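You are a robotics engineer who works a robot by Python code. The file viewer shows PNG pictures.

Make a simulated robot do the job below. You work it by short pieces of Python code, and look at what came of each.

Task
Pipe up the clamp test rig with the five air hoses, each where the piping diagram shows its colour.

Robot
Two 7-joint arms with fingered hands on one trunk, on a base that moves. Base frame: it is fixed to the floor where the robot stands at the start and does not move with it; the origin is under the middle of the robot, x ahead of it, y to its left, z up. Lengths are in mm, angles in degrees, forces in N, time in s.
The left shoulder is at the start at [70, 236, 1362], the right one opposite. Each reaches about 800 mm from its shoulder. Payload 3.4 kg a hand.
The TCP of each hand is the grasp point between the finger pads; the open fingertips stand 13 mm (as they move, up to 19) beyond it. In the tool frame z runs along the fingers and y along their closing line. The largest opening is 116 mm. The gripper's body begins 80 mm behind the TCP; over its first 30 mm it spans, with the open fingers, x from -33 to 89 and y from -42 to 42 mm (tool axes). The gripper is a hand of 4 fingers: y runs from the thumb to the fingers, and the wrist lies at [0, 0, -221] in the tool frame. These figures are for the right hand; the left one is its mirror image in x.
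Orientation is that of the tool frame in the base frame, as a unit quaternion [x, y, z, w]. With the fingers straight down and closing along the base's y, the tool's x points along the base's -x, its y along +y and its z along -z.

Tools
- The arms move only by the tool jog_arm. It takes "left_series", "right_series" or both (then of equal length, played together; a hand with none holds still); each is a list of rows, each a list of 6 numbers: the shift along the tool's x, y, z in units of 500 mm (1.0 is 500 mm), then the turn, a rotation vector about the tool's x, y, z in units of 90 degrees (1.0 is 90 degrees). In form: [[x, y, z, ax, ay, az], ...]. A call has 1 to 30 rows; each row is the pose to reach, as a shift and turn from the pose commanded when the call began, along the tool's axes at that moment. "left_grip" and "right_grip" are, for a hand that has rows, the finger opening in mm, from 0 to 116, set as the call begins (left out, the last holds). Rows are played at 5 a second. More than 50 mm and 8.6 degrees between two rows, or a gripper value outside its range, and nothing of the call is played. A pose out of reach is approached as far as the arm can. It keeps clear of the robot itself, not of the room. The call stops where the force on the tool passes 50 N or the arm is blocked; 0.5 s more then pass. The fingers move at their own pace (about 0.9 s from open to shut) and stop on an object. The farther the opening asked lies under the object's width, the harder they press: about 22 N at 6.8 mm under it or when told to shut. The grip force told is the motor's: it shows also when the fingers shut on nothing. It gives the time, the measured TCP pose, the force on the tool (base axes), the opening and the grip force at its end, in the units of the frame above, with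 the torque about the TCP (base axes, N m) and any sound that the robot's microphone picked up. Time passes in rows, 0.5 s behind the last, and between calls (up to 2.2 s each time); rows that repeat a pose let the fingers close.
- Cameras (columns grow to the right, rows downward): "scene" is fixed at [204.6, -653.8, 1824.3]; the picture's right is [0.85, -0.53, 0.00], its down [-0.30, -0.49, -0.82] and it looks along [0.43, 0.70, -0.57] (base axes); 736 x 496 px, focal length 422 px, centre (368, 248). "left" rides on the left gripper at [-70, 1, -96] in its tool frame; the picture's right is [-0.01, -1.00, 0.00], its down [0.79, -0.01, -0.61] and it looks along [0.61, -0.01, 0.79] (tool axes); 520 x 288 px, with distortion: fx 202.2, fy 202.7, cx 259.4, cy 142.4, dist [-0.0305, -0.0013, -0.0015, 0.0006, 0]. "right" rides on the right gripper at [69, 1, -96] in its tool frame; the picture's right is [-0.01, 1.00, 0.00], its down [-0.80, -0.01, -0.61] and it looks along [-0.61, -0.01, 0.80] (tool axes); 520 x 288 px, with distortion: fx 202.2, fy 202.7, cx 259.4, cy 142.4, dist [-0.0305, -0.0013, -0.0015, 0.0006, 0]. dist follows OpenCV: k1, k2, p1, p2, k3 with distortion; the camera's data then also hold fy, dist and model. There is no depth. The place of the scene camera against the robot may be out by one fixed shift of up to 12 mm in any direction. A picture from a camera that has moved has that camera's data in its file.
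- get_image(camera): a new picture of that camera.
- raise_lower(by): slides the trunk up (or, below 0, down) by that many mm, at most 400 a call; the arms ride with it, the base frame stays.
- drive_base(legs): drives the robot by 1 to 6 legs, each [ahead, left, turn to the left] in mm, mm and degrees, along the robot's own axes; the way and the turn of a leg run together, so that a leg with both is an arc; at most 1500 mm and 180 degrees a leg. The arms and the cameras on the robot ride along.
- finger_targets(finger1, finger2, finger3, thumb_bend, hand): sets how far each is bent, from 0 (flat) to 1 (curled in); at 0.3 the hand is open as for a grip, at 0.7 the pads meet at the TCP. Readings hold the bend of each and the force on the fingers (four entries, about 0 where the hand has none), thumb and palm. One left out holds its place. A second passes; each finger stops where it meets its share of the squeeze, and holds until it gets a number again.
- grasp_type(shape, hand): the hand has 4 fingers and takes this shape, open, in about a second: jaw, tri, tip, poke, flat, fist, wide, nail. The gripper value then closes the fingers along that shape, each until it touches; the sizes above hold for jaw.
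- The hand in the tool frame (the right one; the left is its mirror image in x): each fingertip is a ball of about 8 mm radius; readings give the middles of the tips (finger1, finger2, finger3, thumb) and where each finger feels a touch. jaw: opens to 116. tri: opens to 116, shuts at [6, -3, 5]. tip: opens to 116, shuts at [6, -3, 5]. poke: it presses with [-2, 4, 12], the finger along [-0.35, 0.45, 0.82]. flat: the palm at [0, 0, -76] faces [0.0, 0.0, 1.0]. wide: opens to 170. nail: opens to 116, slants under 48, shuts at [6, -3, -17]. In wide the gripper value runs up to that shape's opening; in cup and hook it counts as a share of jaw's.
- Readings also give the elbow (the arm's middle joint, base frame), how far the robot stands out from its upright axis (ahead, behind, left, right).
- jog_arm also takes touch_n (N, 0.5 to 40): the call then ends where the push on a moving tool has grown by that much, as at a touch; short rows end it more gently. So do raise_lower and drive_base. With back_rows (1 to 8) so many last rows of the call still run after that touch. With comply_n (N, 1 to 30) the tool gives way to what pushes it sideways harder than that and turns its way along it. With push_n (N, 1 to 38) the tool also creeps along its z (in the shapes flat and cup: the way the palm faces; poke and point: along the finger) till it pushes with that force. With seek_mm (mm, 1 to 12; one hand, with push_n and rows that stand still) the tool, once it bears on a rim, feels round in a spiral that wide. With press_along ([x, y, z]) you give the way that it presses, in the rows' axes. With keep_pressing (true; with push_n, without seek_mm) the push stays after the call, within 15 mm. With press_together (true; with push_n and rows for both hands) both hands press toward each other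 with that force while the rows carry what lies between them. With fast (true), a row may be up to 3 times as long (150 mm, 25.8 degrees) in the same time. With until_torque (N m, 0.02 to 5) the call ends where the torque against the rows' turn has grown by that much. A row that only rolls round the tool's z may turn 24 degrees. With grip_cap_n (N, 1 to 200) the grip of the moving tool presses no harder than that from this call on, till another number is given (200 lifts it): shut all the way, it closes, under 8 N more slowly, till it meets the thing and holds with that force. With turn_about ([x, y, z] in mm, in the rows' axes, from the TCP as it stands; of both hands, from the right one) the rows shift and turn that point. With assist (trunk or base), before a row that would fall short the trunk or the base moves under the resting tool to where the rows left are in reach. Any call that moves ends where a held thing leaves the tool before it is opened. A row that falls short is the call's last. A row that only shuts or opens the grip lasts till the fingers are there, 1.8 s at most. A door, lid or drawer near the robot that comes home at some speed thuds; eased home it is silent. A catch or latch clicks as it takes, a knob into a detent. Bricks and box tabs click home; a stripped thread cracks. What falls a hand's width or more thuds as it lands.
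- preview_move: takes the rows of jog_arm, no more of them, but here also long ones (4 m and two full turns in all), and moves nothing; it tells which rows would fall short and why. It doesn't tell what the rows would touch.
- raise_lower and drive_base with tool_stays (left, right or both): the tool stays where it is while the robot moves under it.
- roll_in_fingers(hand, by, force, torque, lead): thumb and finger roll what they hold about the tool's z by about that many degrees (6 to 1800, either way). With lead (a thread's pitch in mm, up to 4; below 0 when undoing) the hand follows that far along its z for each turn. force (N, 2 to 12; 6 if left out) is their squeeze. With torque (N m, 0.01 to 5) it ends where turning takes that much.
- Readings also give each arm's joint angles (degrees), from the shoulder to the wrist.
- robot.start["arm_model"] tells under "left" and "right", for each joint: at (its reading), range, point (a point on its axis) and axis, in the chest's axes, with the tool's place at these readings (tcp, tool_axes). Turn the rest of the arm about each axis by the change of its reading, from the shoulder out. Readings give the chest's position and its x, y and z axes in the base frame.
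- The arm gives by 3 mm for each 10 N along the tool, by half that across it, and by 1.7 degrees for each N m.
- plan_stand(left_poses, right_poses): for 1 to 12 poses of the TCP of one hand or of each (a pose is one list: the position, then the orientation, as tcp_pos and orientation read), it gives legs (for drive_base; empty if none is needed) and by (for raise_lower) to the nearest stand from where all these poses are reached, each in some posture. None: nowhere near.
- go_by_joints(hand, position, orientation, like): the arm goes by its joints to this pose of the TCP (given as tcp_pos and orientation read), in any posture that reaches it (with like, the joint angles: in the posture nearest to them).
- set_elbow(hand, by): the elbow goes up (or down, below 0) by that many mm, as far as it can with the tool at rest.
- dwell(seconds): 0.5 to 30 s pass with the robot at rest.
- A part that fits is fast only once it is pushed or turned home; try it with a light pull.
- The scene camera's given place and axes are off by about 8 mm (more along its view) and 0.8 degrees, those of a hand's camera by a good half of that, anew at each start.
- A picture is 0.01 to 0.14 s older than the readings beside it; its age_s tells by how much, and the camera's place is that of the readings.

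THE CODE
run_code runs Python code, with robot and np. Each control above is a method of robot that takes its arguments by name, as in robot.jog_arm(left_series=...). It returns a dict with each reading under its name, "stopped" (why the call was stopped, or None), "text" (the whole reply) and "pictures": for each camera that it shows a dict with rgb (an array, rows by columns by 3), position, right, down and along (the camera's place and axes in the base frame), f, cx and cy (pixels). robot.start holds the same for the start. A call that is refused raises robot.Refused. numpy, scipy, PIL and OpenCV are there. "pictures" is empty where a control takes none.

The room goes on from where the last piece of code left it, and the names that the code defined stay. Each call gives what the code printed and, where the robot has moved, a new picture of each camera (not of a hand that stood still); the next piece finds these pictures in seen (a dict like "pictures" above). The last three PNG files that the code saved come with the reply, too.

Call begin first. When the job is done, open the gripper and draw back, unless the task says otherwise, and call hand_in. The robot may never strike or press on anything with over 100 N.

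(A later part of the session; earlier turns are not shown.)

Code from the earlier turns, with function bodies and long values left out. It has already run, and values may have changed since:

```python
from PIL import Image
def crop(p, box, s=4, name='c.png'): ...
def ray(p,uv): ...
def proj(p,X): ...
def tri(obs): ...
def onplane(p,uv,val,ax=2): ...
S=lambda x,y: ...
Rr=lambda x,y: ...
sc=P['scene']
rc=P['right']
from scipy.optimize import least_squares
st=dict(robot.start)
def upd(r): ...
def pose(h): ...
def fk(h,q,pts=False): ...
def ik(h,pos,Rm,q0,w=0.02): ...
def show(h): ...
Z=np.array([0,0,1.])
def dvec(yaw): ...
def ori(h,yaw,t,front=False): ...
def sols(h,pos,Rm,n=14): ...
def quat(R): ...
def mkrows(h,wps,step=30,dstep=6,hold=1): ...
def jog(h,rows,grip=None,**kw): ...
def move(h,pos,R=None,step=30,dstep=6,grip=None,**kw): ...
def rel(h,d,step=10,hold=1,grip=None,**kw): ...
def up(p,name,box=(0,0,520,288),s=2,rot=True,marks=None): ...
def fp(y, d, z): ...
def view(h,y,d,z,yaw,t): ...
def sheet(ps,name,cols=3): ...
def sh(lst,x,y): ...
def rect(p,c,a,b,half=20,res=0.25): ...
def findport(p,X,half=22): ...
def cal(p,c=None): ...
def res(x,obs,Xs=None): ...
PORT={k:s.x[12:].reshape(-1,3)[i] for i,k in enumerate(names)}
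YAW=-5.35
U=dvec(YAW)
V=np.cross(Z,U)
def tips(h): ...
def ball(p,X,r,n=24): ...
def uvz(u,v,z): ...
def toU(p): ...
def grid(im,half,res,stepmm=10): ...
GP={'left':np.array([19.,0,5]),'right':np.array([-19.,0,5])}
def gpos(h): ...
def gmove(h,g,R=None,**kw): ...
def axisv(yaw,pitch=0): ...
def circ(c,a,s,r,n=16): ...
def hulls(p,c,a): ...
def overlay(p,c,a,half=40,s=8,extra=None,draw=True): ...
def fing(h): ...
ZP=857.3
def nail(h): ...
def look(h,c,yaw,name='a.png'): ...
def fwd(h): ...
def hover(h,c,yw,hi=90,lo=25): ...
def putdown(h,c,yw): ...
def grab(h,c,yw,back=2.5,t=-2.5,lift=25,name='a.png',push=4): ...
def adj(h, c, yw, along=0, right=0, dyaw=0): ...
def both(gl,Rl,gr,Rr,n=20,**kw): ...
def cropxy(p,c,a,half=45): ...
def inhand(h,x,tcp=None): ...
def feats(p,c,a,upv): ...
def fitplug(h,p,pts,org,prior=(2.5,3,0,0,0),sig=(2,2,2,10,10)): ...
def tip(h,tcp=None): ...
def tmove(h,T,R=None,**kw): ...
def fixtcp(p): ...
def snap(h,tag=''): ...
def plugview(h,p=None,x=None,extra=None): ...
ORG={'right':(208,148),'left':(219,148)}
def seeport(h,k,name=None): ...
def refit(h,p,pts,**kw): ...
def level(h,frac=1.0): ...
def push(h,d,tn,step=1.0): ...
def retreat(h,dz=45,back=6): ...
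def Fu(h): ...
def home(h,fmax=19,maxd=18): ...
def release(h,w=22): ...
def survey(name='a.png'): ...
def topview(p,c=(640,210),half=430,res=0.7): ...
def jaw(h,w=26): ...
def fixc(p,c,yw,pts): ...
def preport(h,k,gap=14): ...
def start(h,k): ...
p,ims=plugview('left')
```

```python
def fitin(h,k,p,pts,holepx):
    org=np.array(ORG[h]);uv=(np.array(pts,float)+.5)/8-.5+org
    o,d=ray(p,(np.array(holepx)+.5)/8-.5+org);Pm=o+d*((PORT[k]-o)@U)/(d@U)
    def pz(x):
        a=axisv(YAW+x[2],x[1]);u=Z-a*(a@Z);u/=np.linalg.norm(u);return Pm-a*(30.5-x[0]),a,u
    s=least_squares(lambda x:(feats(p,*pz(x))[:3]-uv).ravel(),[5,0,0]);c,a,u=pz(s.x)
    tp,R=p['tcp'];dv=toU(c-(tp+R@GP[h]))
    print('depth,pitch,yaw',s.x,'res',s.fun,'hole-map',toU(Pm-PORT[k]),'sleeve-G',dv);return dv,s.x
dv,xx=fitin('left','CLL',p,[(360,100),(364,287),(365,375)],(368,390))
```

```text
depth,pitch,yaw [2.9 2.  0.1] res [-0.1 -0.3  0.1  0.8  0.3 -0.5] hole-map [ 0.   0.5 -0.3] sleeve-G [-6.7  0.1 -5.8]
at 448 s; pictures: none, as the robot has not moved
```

```python
def regrip(h,dv,t=2.5,back=2.5,low=1.5):
    g=gpos(h)+uvz(dv[0]-back,dv[1],dv[2]-low)
    gmove(h,g,ori(h,YAW,t),step=3,dstep=1.5,touch_n=3);print('G',toU(gpos(h)),'want',toU(g))
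    return plugview(h)[1][0]
i0=regrip('left',dv);Image.fromarray(i0).save('b.png')
ok=home('left',maxd=22)
```

```text
G [817.  450.7 912.2] want [814.8 450.4 911.2]
left w 0.1 gf 22.0 ff [0.0, 18.4, 18.7, 0.1, 0.0, 0.0] tips [[-19.7, 6.4, -16.7], [19.2, 10.9, -17.4], [18.4, -10.8, -17.5], [-19.0, -5.1, -16.4]] F [0.6, 0.8, 0.6]
[None, [18.5, 6.1, -16.8], [18.3, -6.1, -17.1], None]
F(uvz) [-6.2  0.   0.3] G [819.6 451.7 912.1] ff [0.0, 19.4, 19.7, 0.0, 0.0, 0.0] gf 22.2
F(uvz) [-11.    0.1   2. ] G [819.9 451.6 912.1] ff [0.1, 19.8, 20.0, 0.1, 0.0, 0.0] gf 22.0
F(uvz) [-16.5  -0.9   2. ] G [819.4 451.4 910.5] ff [0.0, 20.1, 20.6, 0.0, 0.1, 0.0] gf 22.4
F(uvz) [-19.9  -0.7   3. ] G [820.8 450.5 912. ] ff [0.0, 20.3, 20.9, 0.0, 0.0, 0.0] gf 21.8
snap False
F(uvz) [-9.4  0.1  3.5] G [820.5 451.5 911. ] ff [0.0, 20.0, 20.6, 0.1, 0.1, 0.0] gf 21.9
F(uvz) [2.8 0.1 2. ] G [820.6 450.7 913. ] ff [0.1, 19.7, 19.8, 0.0, 0.1, 0.0] gf 21.8
F(uvz) [ 6.7 -1.1  2. ] G [820.3 450.7 913.1] ff [0.0, 19.5, 19.2, 0.0, 0.0, 0.0] gf 22.6
F(uvz) [0.5 0.2 1.5] G [820.5 450.7 913. ] ff [0.0, 19.3, 19.7, 0.1, 0.0, 0.1] gf 21.1
at 460 s; pictures: scene, left, b.png, a.png
```

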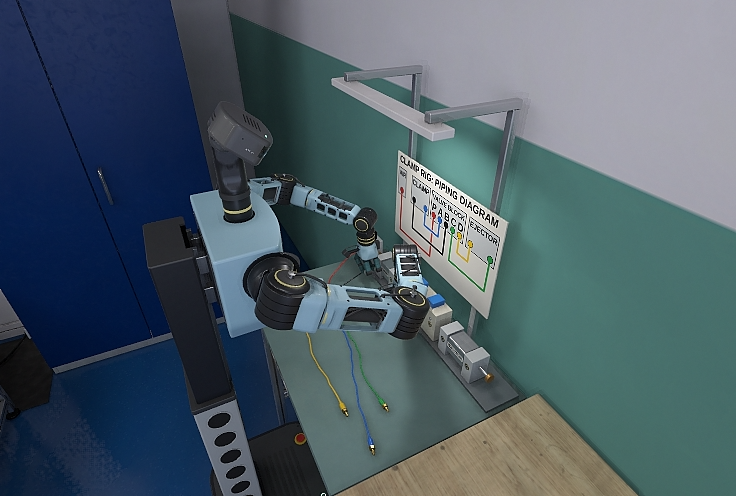

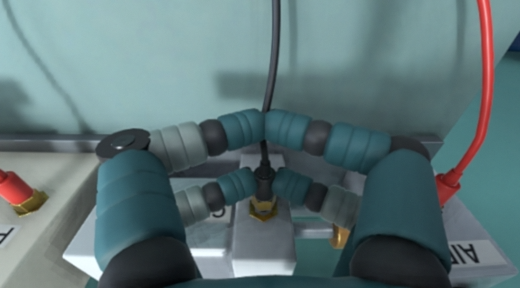

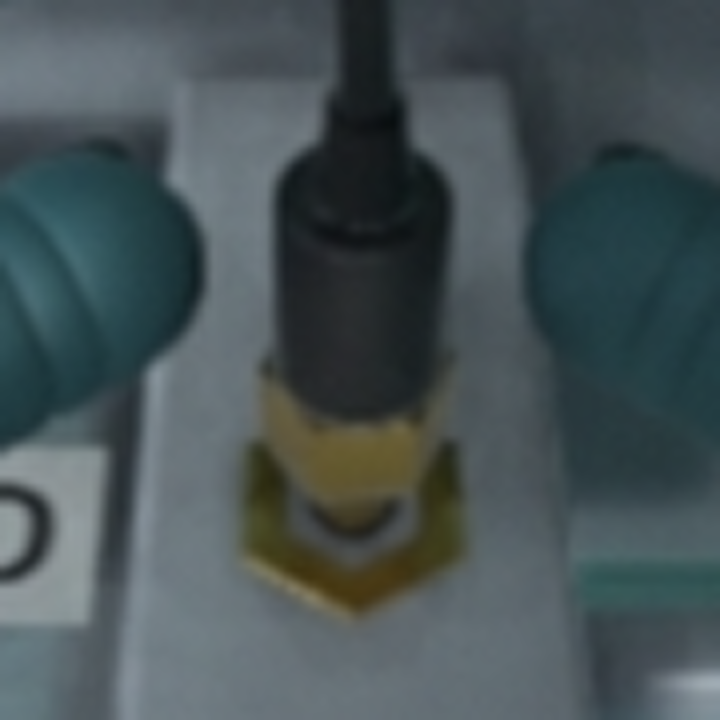

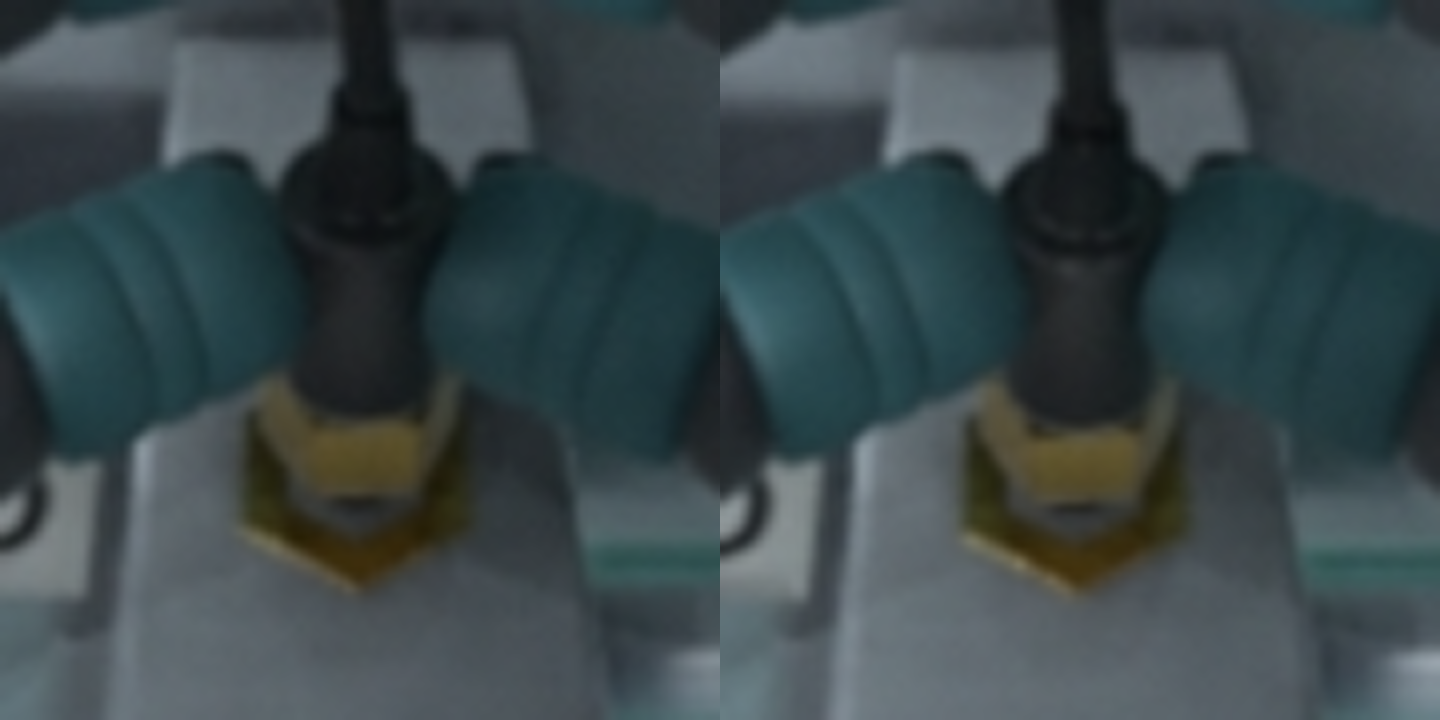

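```python
def meanF(h):
    r=jog(h,[[0]*6]*4);F=toU(np.array(r[h+'_mean force']));print('meanF',np.round(F,2),'T',r[h+'_torque'],'G',toU(gpos(h)));return F
meanF('left')
rel('left',Z*1.5);meanF('left')
rel('left',Z*1.0);meanF('left')
p,ims=plugview('left');sheet(ims[:1],'a.png',1)
```

```text
meanF [0.6 0.5 1.7] T [-0.02, -0.03, 0.01] G [820.6 450.5 913. ]
meanF [ 1.6 -0.5  0.3] T [0.02, 0.04, 0.0] G [820.5 450.7 913.4]
meanF [ 1.9 -0.1 -0.9] T [0.03, 0.06, -0.02] G [819.5 451.1 913.9]
at 464 s; pictures: scene, a.png
```

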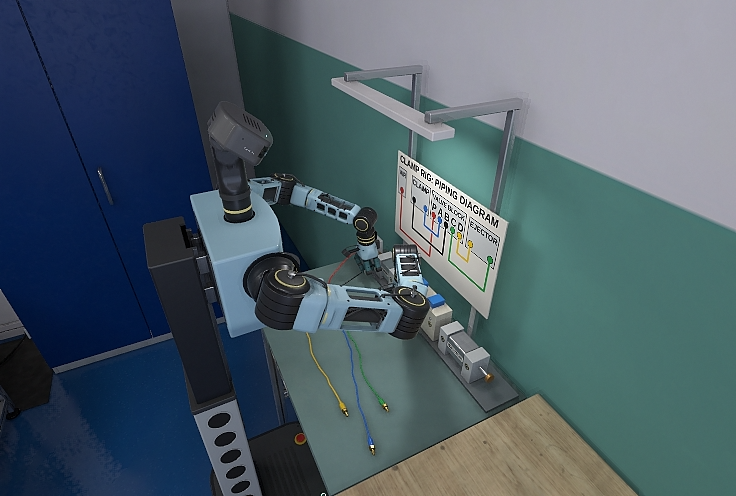

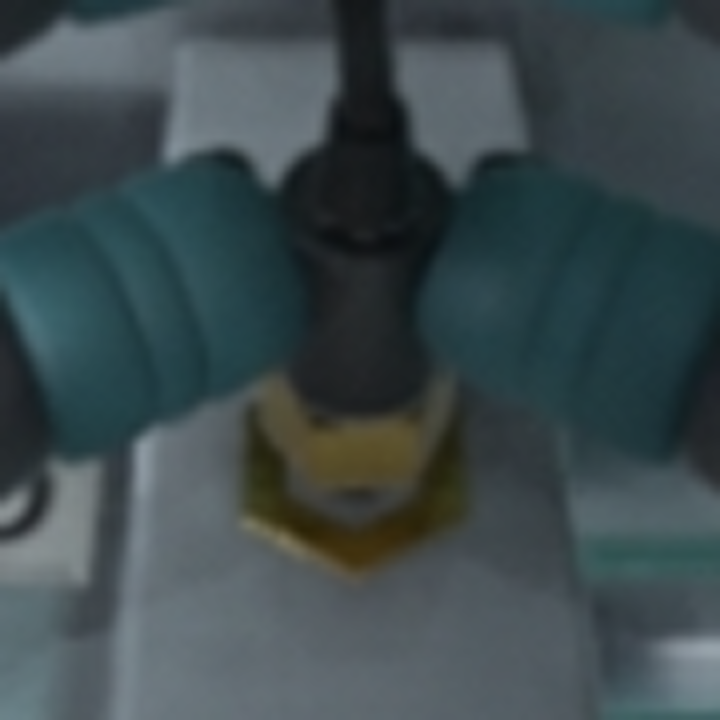

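```python
def drive(h,fmax=26,first=5):
    snapd=False
    for d in [first]+[2.]*10:
        r=push(h,d,22);snapd|='snap' in r['text']
        if r['stopped'] or Fu(h)>(16.5 if snapd else fmax): break
    print('snap',snapd);return snapd
ok=drive('left')
p,ims=plugview('left');sheet(ims[:1],'a.png',1)
```

```text
F(uvz) [-8.1 -0.5  0.1] G [820.4 450.9 913.5] ff [0.0, 18.4, 18.8, 0.0, 0.1, 0.0] gf 21.9
F(uvz) [-12.6   0.5   0. ] G [821.6 450.7 913.5] ff [0.1, 18.5, 19.6, 0.1, 0.1, 0.0] gf 21.5
  >> heard: snap
F(uvz) [-10.3  -0.7   0.1] G [824.9 450.9 913.9] ff [0.0, 18.7, 19.6, 0.1, 0.0, 0.0] gf 21.9
F(uvz) [-10.8   0.4   0.8] G [826.2 449.7 914.6] ff [0.0, 18.4, 20.0, 0.0, 0.1, 0.1] gf 21.5
F(uvz) [-17.7   1.2   1.1] G [826.7 449.7 914.8] ff [0.0, 18.9, 20.7, 0.0, 0.0, 0.1] gf 20.9
snap True
at 470 s; pictures: scene, left, a.png
```

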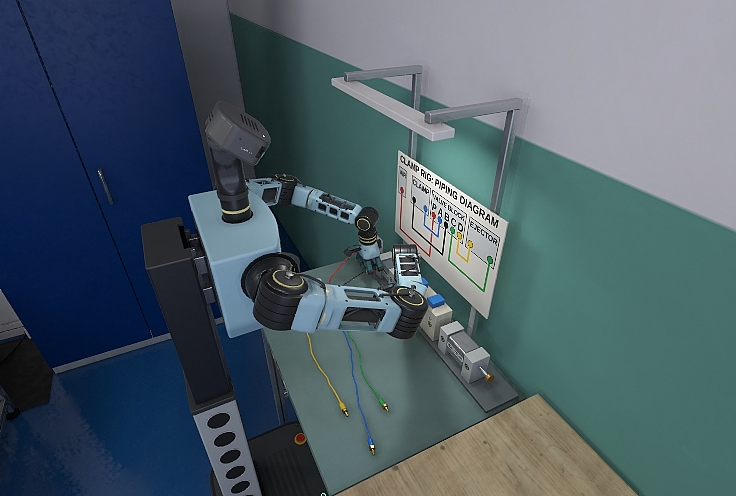

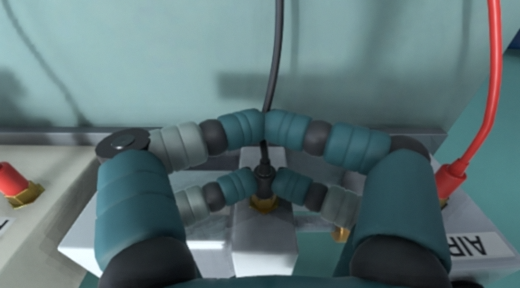

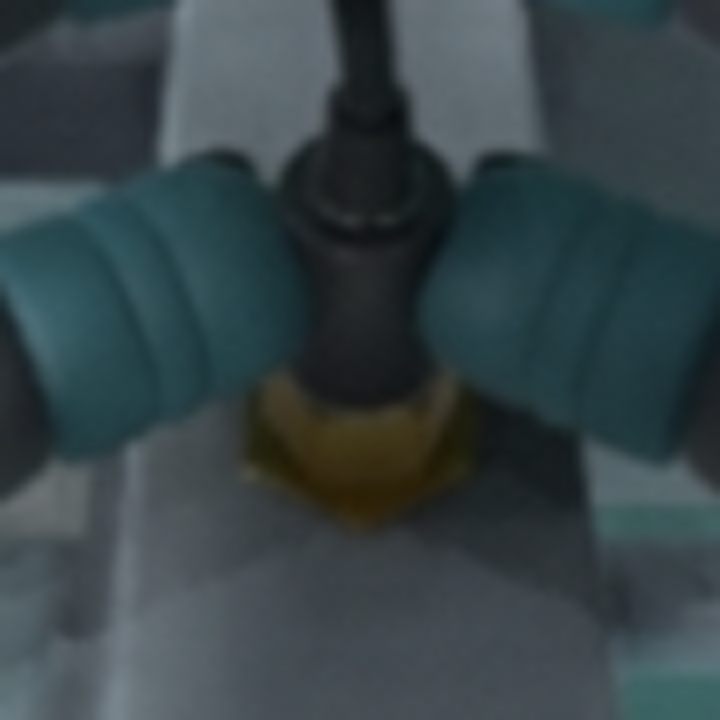

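```python
def pulltest(h):
    for i in range(7):
        push(h,-min(5,max(1.5,(Fu(h)+6)/2.5)),30)
        if Fu(h)<-4.5: break
    im=plugview(h)[1][0];push(h,2.5,30);return im
i0=pulltest('left');release('left')
fing('right')
jog('right',[[0]*6]*3,grip=22);print(toU(gpos('right')))
p,ims=plugview('right');sheet([i0,ims[0]],'a.png',2)
```

```text
F(uvz) [-5.9  0.4  2. ] G [826.1 449.7 915. ] ff [0.0, 19.3, 20.6, 0.0, 0.1, 0.0] gf 21.8
F(uvz) [4.9 0.3 0. ] G [825.4 451.3 914.1] ff [0.1, 18.6, 19.0, 0.1, 0.0, 0.0] gf 22.3
F(uvz) [ 0.7  0.1 -0.3] G [825.7 451.2 914.2] ff [0.0, 18.0, 18.4, 0.1, 0.1, 0.0] gf 21.2
right w 0.1 gf 22.3 ff [0.0, 15.4, 16.1, 0.0, 0.1, 0.0] tips [[18.4, 6.0, -16.4], [-19.6, 9.4, -19.0], [-19.6, -9.7, -18.2], [19.6, -5.4, -16.4]] F [-3.9, -0.5, 3.1]
[821.1 204.4 919.2]
at 481 s; pictures: scene, right, left, a.png
```

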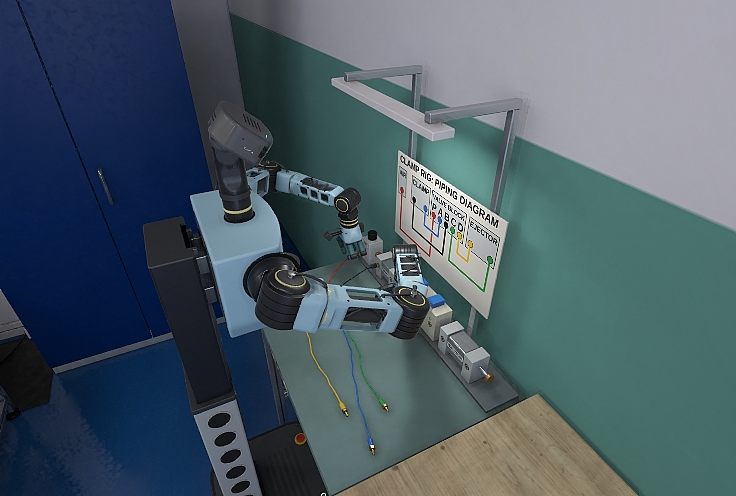

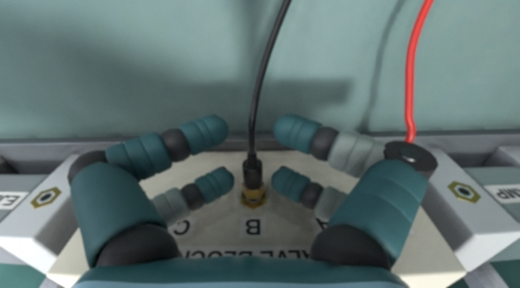

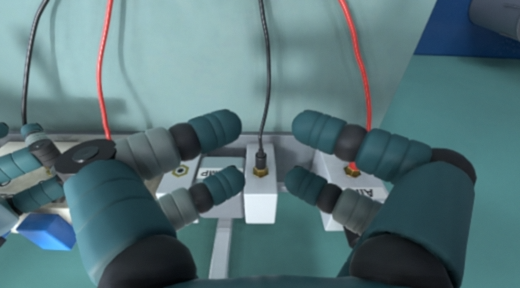

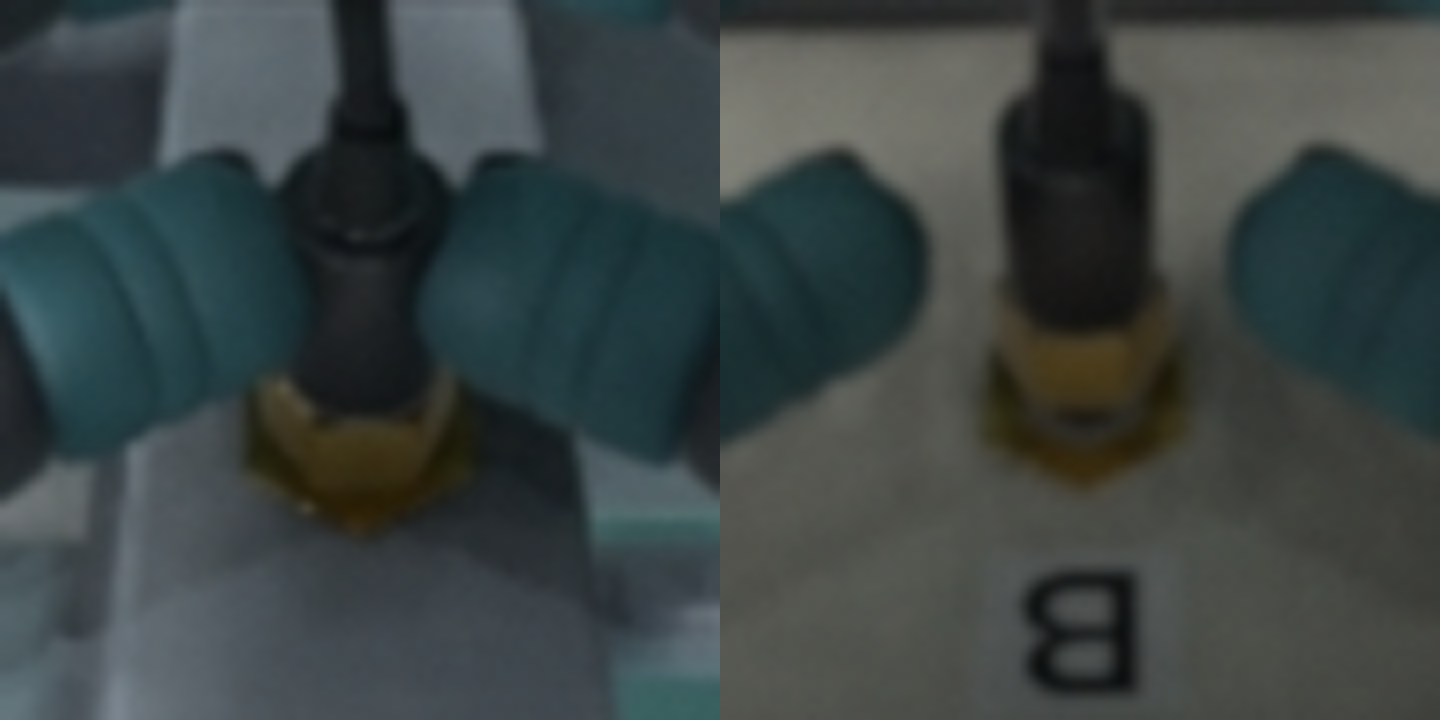

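```python
def null(h):
    for i in range(3):
        F=meanF(h);dz=F[2]+0.4
        if abs(dz)<0.6 and abs(F[1])<0.7: break
        rel(h,uvz(0,np.clip(F[1]*0.6,-1,1),np.clip(dz*0.9,-1.8,1.8)))
def finish(h,dv,low=2.5,**kw):
    i0=regrip(h,dv,low=low,**kw)
    jog(h,[[0]*6]*4,grip=0);fing(h);print(st.get(h+'_touch'))
    if min(st[h+'_finger forces'][1:3])<12:
        print('weak grip');sheet([i0,plugview(h)[1][0]],'a.png',2);return False
    null(h);ok=drive(h,fmax=19);i1=plugview(h)[1][0];ims=[i0,i1]
    if ok: ims.append(pulltest(h))
    sheet(ims,'a.png',2);return ok
dv,xx=fitin('right','B',p,[(356,180),(362,335),(362,402)],(364,398))
ok=finish('right',dv)
```

```text
depth,pitch,yaw [ 3.8 -2.  -1.9] res [ 0.1 -0.1 -0.3  0.3 -0.1 -0.2] hole-map [-0.  -0.1  0.7] sleeve-G [-3.1  0.  -4.5]
G [814.5 205.1 911.8] want [815.5 204.4 912.2]
right w 0.1 gf 22.0 ff [0.0, 18.1, 18.9, 0.0, 0.1, 0.1] tips [[19.7, 6.8, -17.4], [-19.3, 11.9, -18.6], [-18.5, -12.2, -18.2], [19.3, -4.4, -16.8]] F [0.8, -0.4, 0.6]
[None, [-18.1, 6.0, -17.9], [-19.5, -6.7, -17.0], None]
meanF [ 0.5 -0.6  0.1] T [-0.02, 0.03, -0.01] G [814.6 204.9 911.8]
F(uvz) [-9.9 -1.5 -0.4] G [817.1 204.6 911.6] ff [0.1, 18.4, 19.4, 0.0, 0.1, 0.0] gf 22.5
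F(uvz) [-12.1  -2.3   0.8] G [817.7 205.4 911.8] ff [0.0, 18.3, 19.6, 0.0, 0.0, 0.0] gf 22.0
  >> heard: snap
F(uvz) [-11.2  -0.6   0.4] G [820.8 205.4 912.2] ff [0.0, 18.4, 19.4, 0.1, 0.0, 0.1] gf 21.9
F(uvz) [-13.   -0.5   0.1] G [821.7 203.5 913.2] ff [0.0, 18.5, 20.2, 0.0, 0.1, 0.0] gf 22.0
F(uvz) [-16.2  -1.9   1.3] G [822.  203.4 913. ] ff [0.0, 19.0, 20.8, 0.0, 0.0, 0.0] gf 21.8
F(uvz) [-20.7  -1.7   1.2] G [823.1 204.4 912.9] ff [0.0, 18.9, 21.6, 0.1, 0.0, 0.1] gf 21.9
snap True
F(uvz) [-12.3  -2.1   2.5] G [822.6 204.3 912.9] ff [0.1, 19.4, 20.9, 0.0, 0.1, 0.0] gf 22.0
F(uvz) [ 1.4 -2.1  1.7] G [821.3 204.2 912.5] ff [0.0, 18.8, 20.6, 0.1, 0.0, 0.0] gf 22.3
F(uvz) [ 6.4 -1.4  1.6] G [821.  204.3 912.1] ff [0.0, 19.1, 19.6, 0.0, 0.1, 0.0] gf 22.1
F(uvz) [ 2.4 -1.   1.7] G [821.2 204.2 912. ] ff [0.1, 19.0, 20.3, 0.0, 0.0, 0.0] gf 22.0
at 496 s; pictures: scene, right, a.png
```

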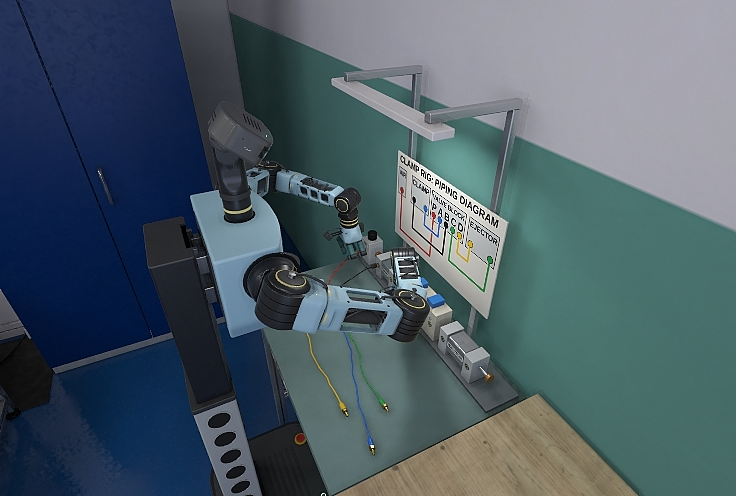

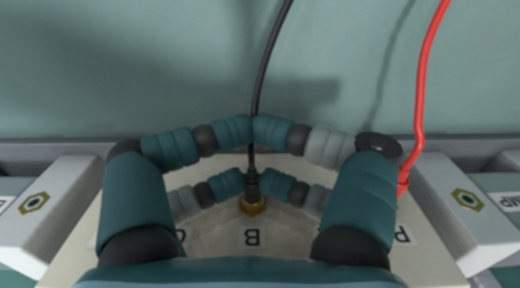

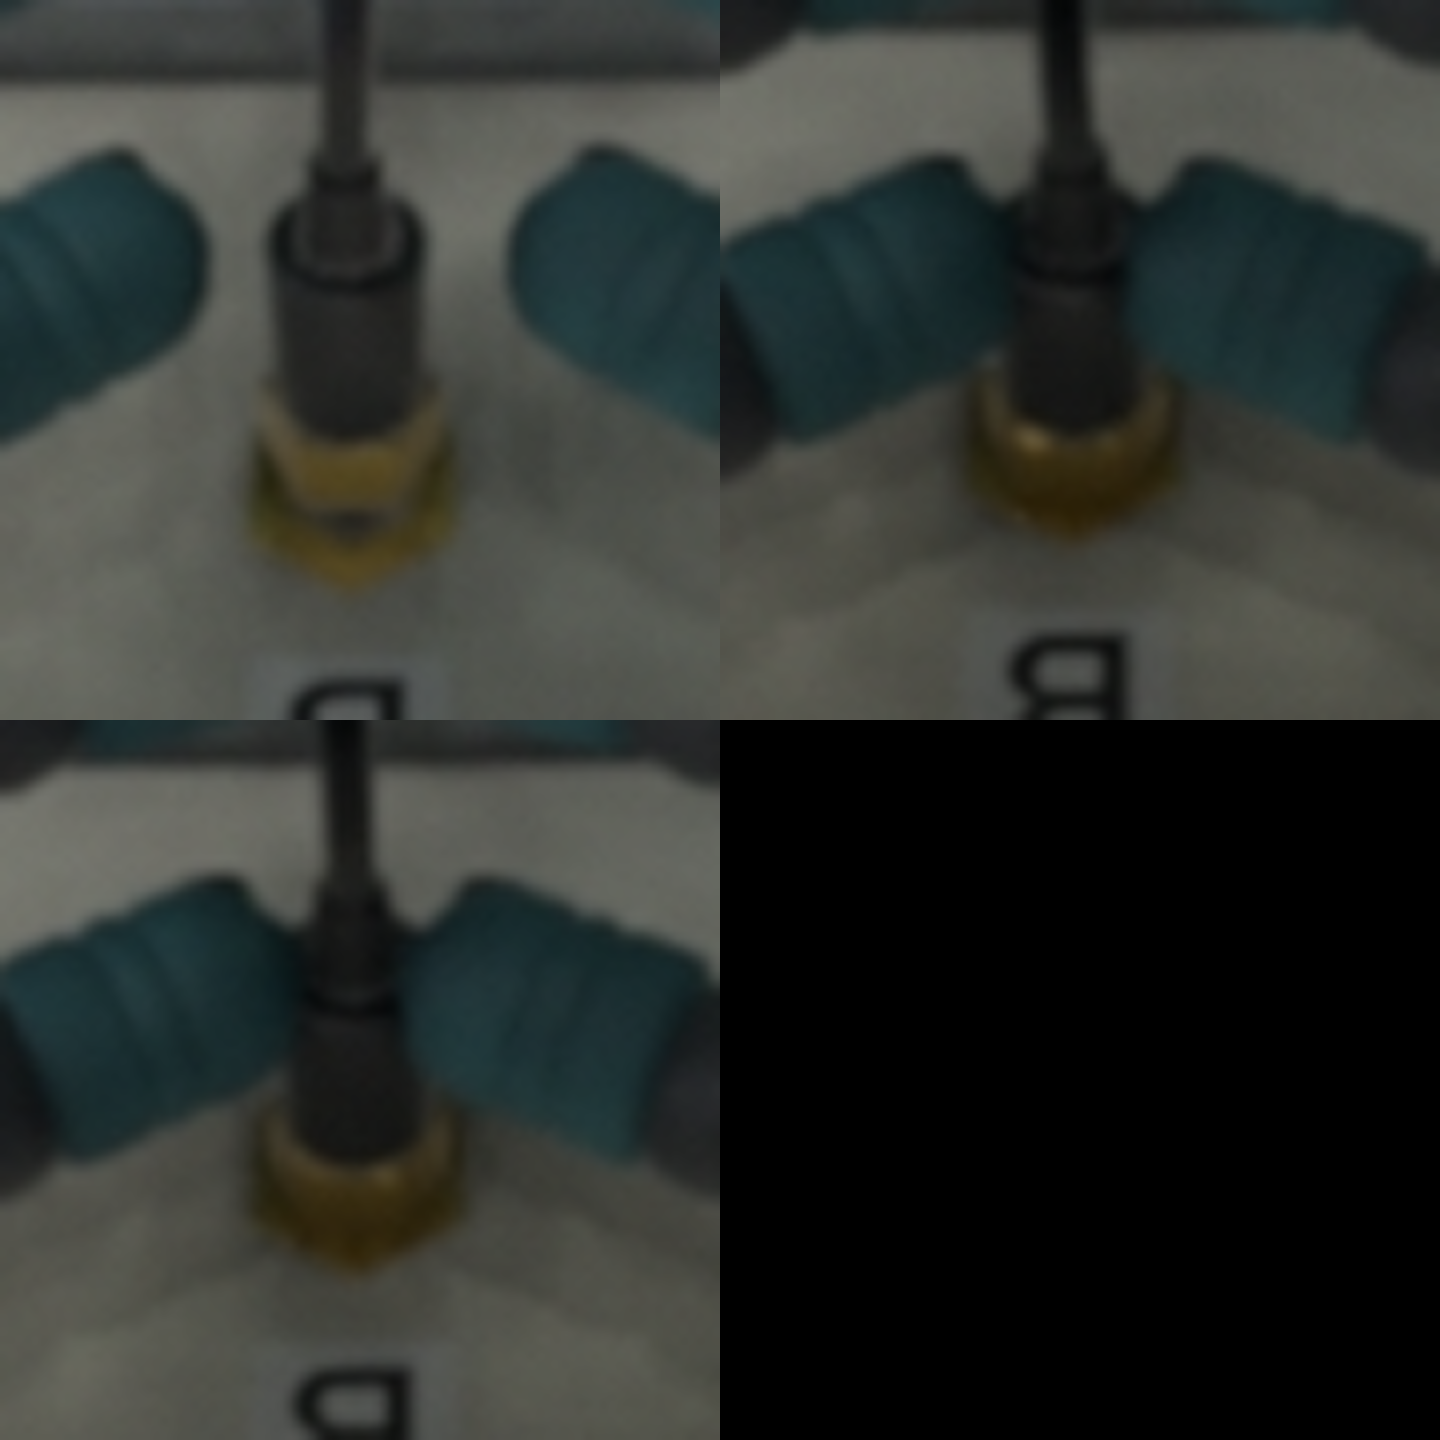

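```python
release('right')
def survey(u=640):
    for h,v in(('left',420),('right',60)):
        move(h,uvz(u,v,1060),ori(h,YAW,-25),grip=116)
    a=cal(snap('left'));b=cal(snap('right'));sheet([topview(a),topview(b)],'a.png',1);return a,b
a,b=survey();show('left');show('right')
```

```text
left p [ 677.6  356.6 1058.9] z [-0.422, 0.041, -0.906] x [0.902, -0.083, -0.424] F [0.4, 0.3, -0.4] w 116.1 gf 0.0 q [73.0, 54.0, -75.0, 117.0, 104.0, -107.0, -24.0] elb [622.0, 614.0, 1236.0] stop None
right p [ 641.7    1.4 1059.6] z [-0.417, 0.039, -0.908] x [-0.904, 0.092, 0.419] F [0.4, 0.0, -0.4] w 115.8 gf 0.0 q [74.0, 51.0, -76.0, 118.0, 105.0, -106.0, -20.0] elb [555.0, -255.0, 1233.0] stop None
at 505 s; pictures: scene, right, left, a.png
```

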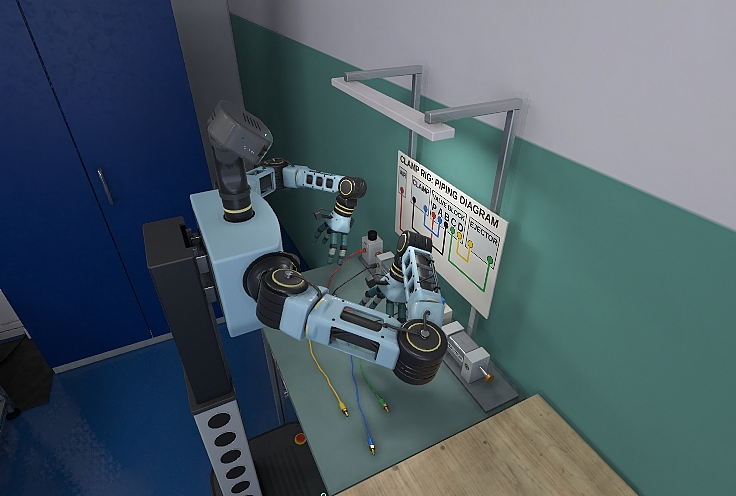

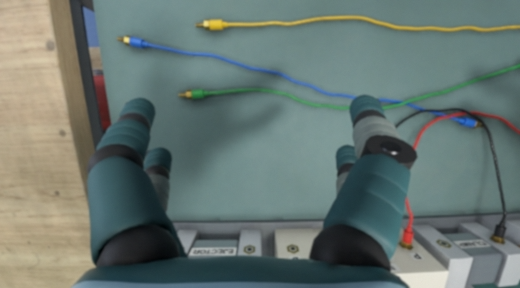

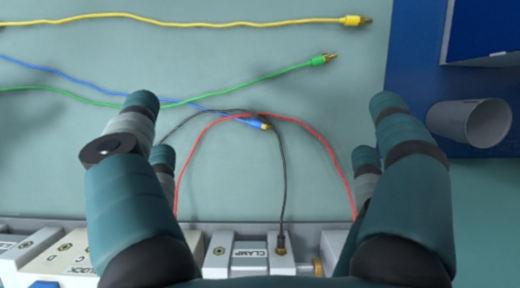

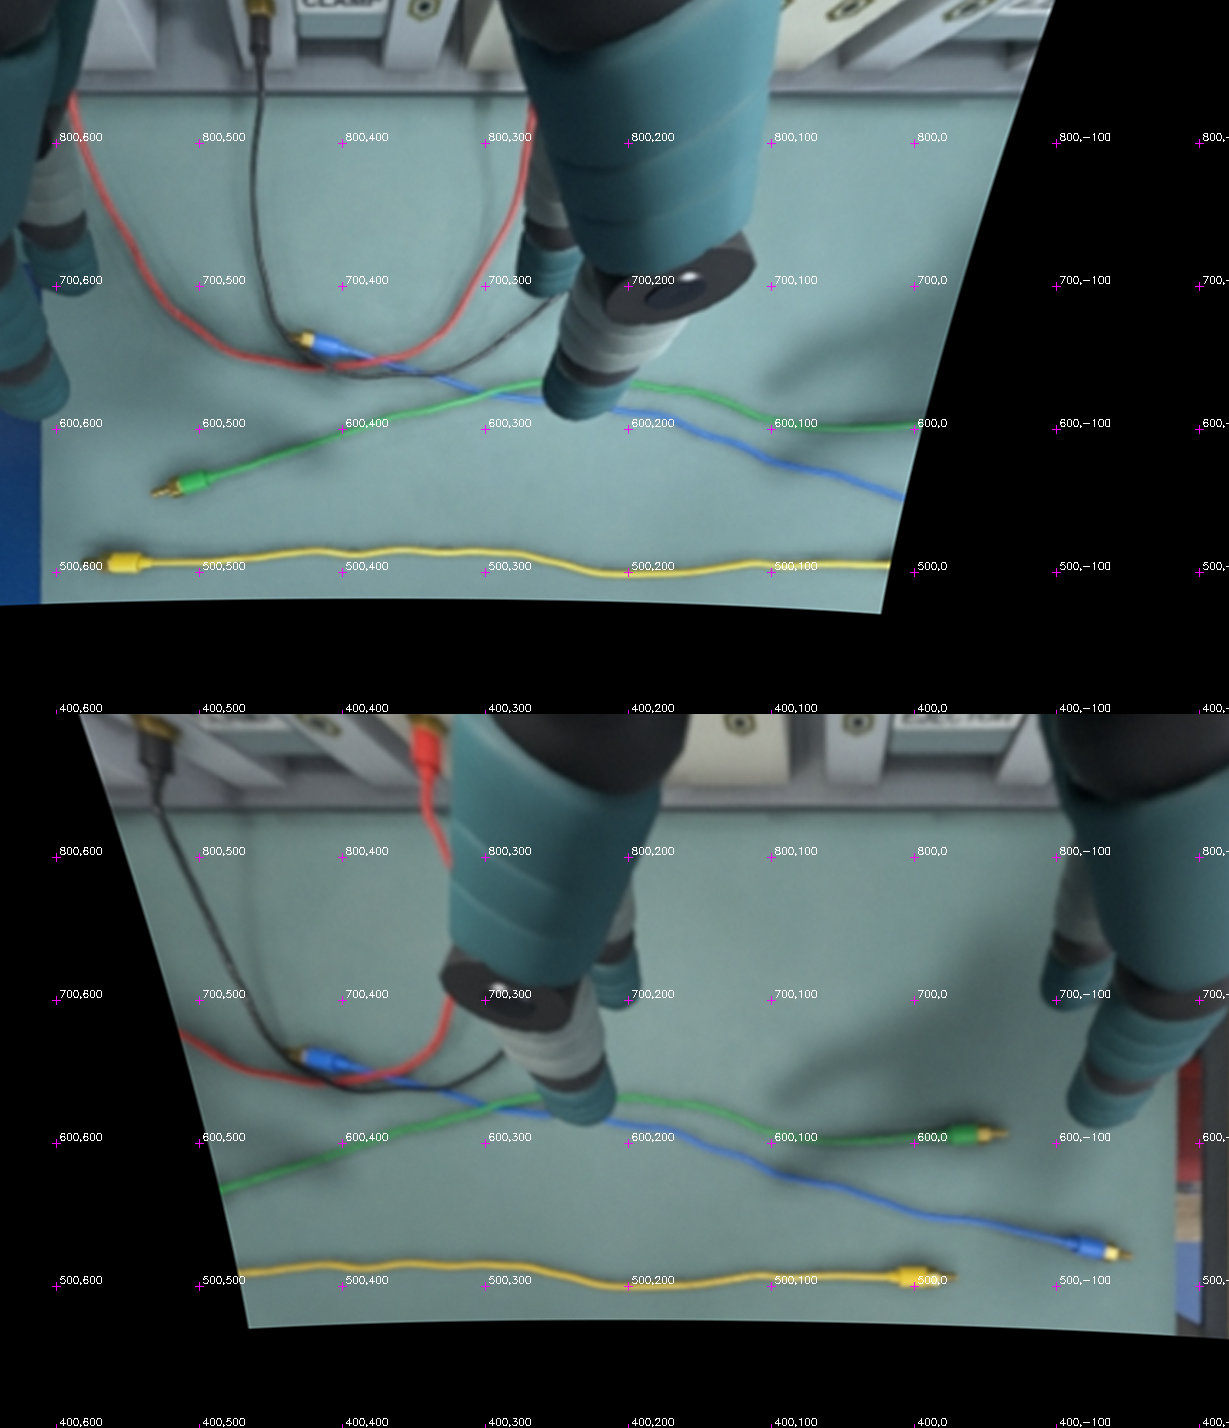

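```python
print('left front leg foot',toU(onplane(sc,(285,430),0)),toU(onplane(rc,(342,28),0)))
r=upd(robot.drive_base(legs=[[0,-50,0]]));print(r['stopped'],st['robot x, y, heading'],toU(np.array(st['chest position'])))
move('right',uvz(630,0,1000),ori('right',YAW-50,0));jaw('right')
move('left',uvz(610,460,1000),ori('left',YAW+60,0));jaw('left')
ORG={'right':(208,118),'left':(219,118)}
cr=uvz(605,-33,ZP);yr=YAW-88;cl=uvz(562,503,ZP);yl=YAW+105
def hover(h,c,yw,hi=90,lo=25,name='a.png'):
    gmove(h,c+Z*hi,ori(h,yw,0));gmove(h,c+Z*lo,ori(h,yw,0),step=10,touch_n=5);show(h)
    return look(h,c,yw,name)
pr=hover('right',cr,yr,name='a.png');pl_=hover('left',cl,yl,name='b.png')
```

```text
left front leg foot [417.8 549.9   0. ] [441.3 567.5   0. ]
None [332.8, 147.8, -4.6] [ 319.9  178.3 1280.9]
right p [601.3 -70.5 887.5] z [-0.004, 0.004, -1.0] x [0.055, 0.998, 0.004] F [-1.0, -0.8, 0.1] w 25.6 gf 0.0 q [50.0, 64.0, -89.0, 134.0, 53.0, -78.0, 72.0] elb [474.0, -338.0, 1191.0] stop None
  >> left hand out of reach, approached as far as the arm can: row 2 (row 2: joint 4 at its end (1 is at the shoulder); short by 5.0 mm and 3.0 degrees)
left p [608.6 429.7 887.1] z [-0.005, -0.003, -1.0] x [-0.169, 0.986, -0.002] F [-0.6, -0.3, -0.1] w 24.5 gf 0.1 q [46.0, 91.0, -90.0, 138.0, 55.0, -62.0, 71.0] elb [464.0, 649.0, 1266.0] stop None
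at 530 s; pictures: scene, right, left, a.png, b.png
```

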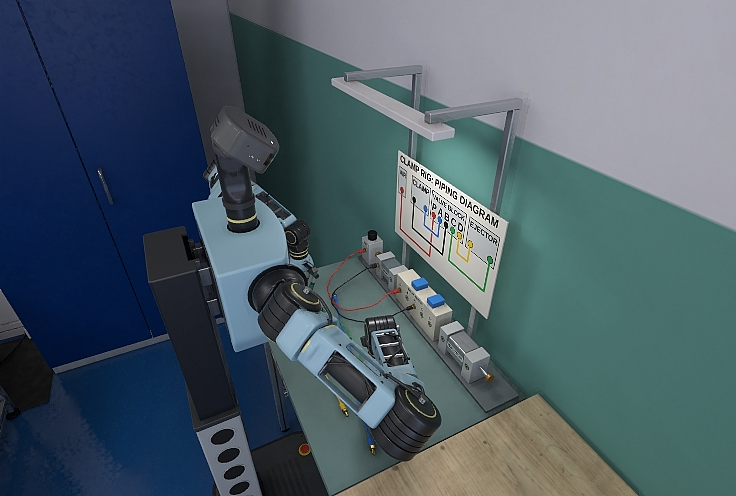

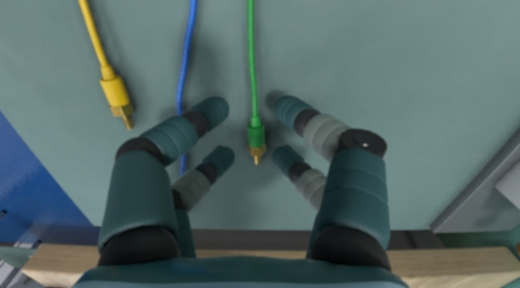

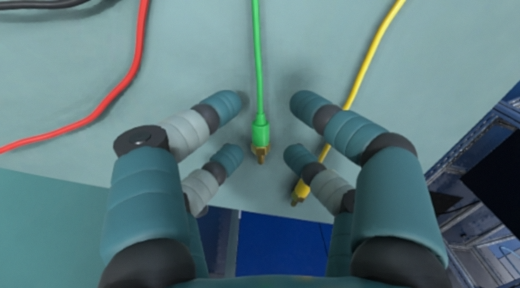

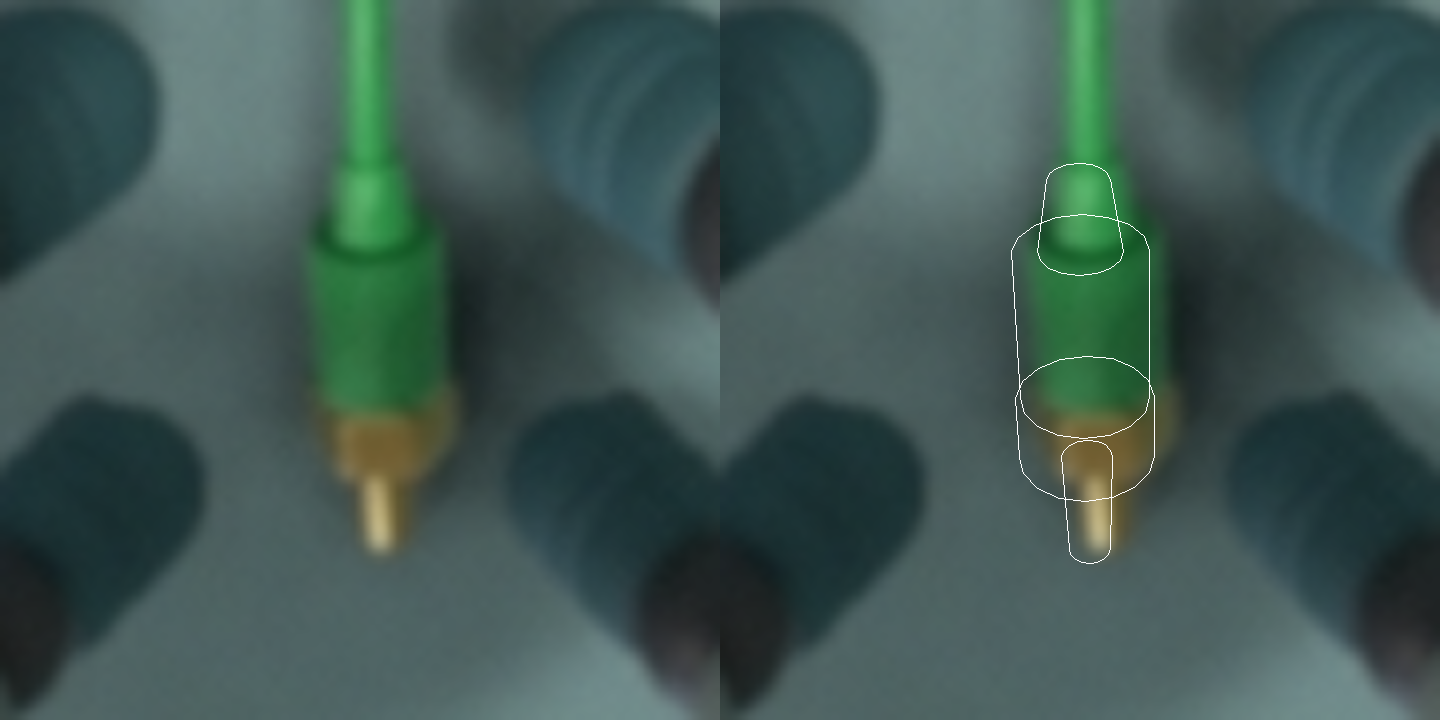

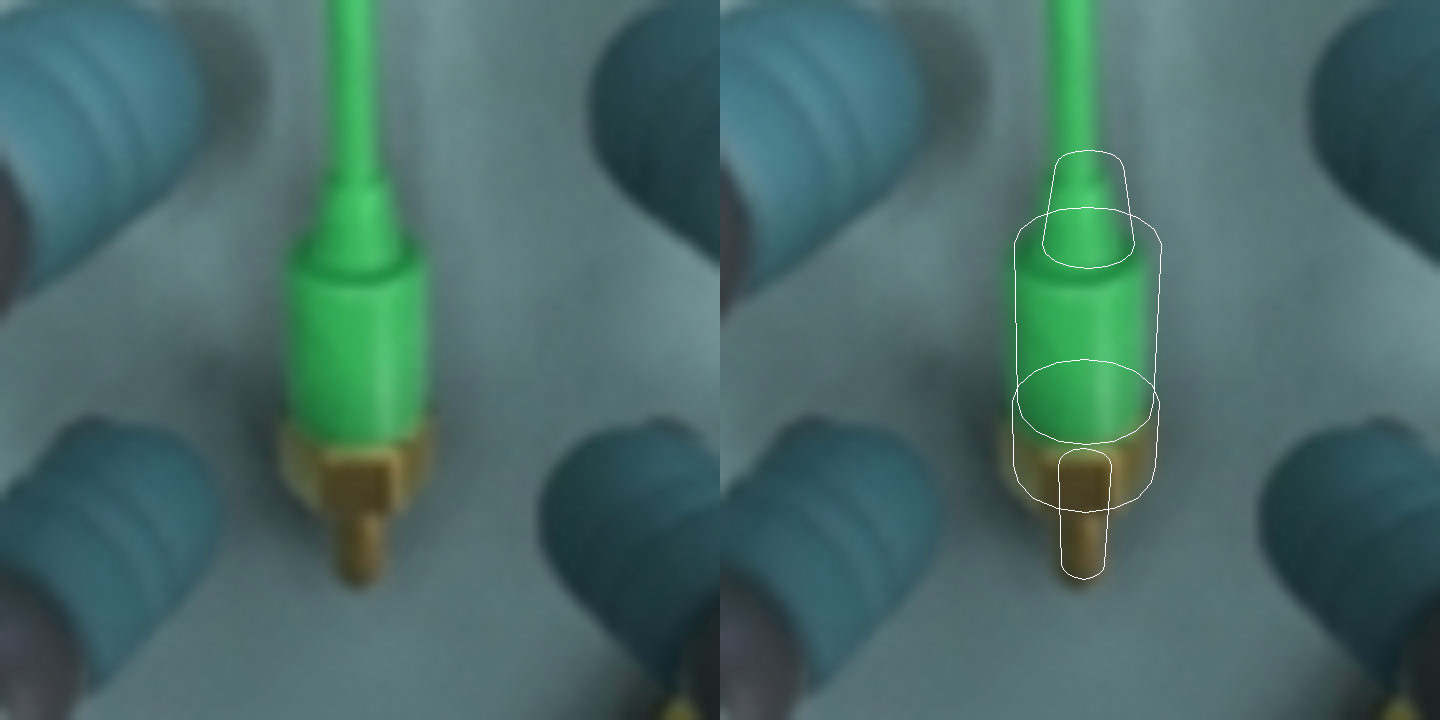

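```python
cr,yr=fixc(pr,cr,yr,[(376,268),(382,415),(383,480),(385,546)])
cl,yl=fixc(pl_,cl,yl,[(356,288),(358,450),(358,517),(358,582)])
grab('right',cr,yr,name='b.png',lift=12,back=2);grab('left',cl,yl,name='c.png',lift=12,back=2)
if min(st['left_finger forces'][1:3])>2 and min(st['right_finger forces'][1:3])>2:
    both(uvz(605,470,925),ori('left',YAW+85,0),uvz(625,-40,925),ori('right',YAW-80,0),n=10)
    both(uvz(660,310,965),ori('left',YAW+45,0),uvz(665,-70,965),ori('right',YAW-45,0),n=16)
    both(uvz(710,165,975),ori('left',YAW,0),uvz(710,-74,975),ori('right',YAW,0),n=16)
    both(uvz(775,153,945),ori('left',YAW,0),uvz(775,-74,945),ori('right',YAW,0),n=8)
for h in('left','right'): show(h);fing(h)
X={'left':np.array([2,2.5,0,0,0.]),'right':np.array([2,2.5,0,0,0.])}
pr,i1=plugview('right');pl_,i2=plugview('left');sheet(i1+i2,'a.png',2)
```

```text
plug [606.7 -30.6 857.3] yaw -87.8 res [ 0.1 -0.2 -0.1  0.6 -0.   0.3  0.1 -0.8]
plug [562.7 504.1 857.3] yaw 105.9 res [ 0.   0.3 -0.1  0.2  0.   0.   0.  -0.6]
STOPPED: stopped in row 6 (right hand): the force on the tool changed by as much as was asked; the commanded pose now lies on the row's line, as far along as the tool got
touch [604.5 -28.5 858.9] want [606.6 -28.6 857.3]
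right w 0.2 gf 16.5 ff [0.0, 13.1, 12.8, 0.0, 0.0, 0.1] tips [[18.3, 5.7, 6.1], [-18.8, 12.3, 3.8], [-17.8, -10.3, 3.8], [19.2, -5.1, 4.9]] F [0.4, -0.2, 4.3]
right w 0.2 gf 4.7 ff [0.0, 3.8, 3.9, 0.1, 0.0, 0.1] tips [[18.7, 6.4, 5.9], [-18.6, 12.3, 5.3], [-19.1, -10.7, 3.7], [18.6, -6.6, 4.8]] F [-0.6, 0.8, 0.6]
[None, [-19.0, 8.2, 7.6], [-18.6, -5.9, 7.0], None]
STOPPED: stopped in row 6 (left hand): the force on the tool changed by as much as was asked; the commanded pose now lies on the row's line, as far along as the tool got
touch [563.1 502.2 858.3] want [563.2 502.2 857.3]
left w 0.1 gf 21.8 ff [0.0, 18.9, 18.5, 0.0, 0.1, 0.0] tips [[-19.0, 8.0, 5.8], [18.2, 11.3, 3.9], [18.9, -9.7, 4.2], [-19.2, -1.5, 5.0]] F [0.3, -1.1, 3.9]
left w 0.1 gf 12.4 ff [0.1, 8.2, 7.6, 0.1, 0.0, 0.0] tips [[-18.7, 8.4, 5.7], [18.2, 11.3, 3.9], [19.4, -11.7, 4.3], [-19.2, -1.5, 5.0]] F [-1.2, -0.5, 0.9]
[None, [19.2, 6.0, 6.3], [19.1, -6.5, 6.4], None]
left p [764.   83.6 950.5] z [-0.0, -0.002, -1.0] x [0.996, -0.09, 0.0] F [-0.8, 0.0, -0.3] w 0.1 gf 5.1 q [70.0, 11.0, -86.0, 86.0, 70.0, -89.0, -16.0] elb [679.0, 378.0, 1189.0] stop None
left w 0.1 gf 5.1 ff [0.0, 2.9, 3.1, 0.1, 0.1, 0.1] tips [[-18.7, 8.4, 5.7], [19.5, 11.9, 3.5], [19.0, -9.4, 3.5], [-19.2, -1.5, 5.0]] F [-0.8, 0.0, -0.3]
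right p [ 743.6 -145.   949.6] z [-0.002, -0.004, -1.0] x [-0.996, 0.092, 0.002] F [-0.4, 0.1, 0.0] w 0.2 gf 5.1 q [66.0, 61.0, -82.0, 110.0, 74.0, -82.0, -40.0] elb [510.0, -331.0, 1219.0] stop None
right w 0.2 gf 5.1 ff [0.0, 3.5, 3.5, 0.0, 0.1, 0.0] tips [[18.7, 6.4, 5.9], [-19.8, 11.8, 3.9], [-19.1, -10.7, 3.7], [18.6, -6.6, 4.8]] F [-0.4, 0.1, 0.0]
at 560 s; pictures: scene, right, left, b.png, c.png, a.png
```

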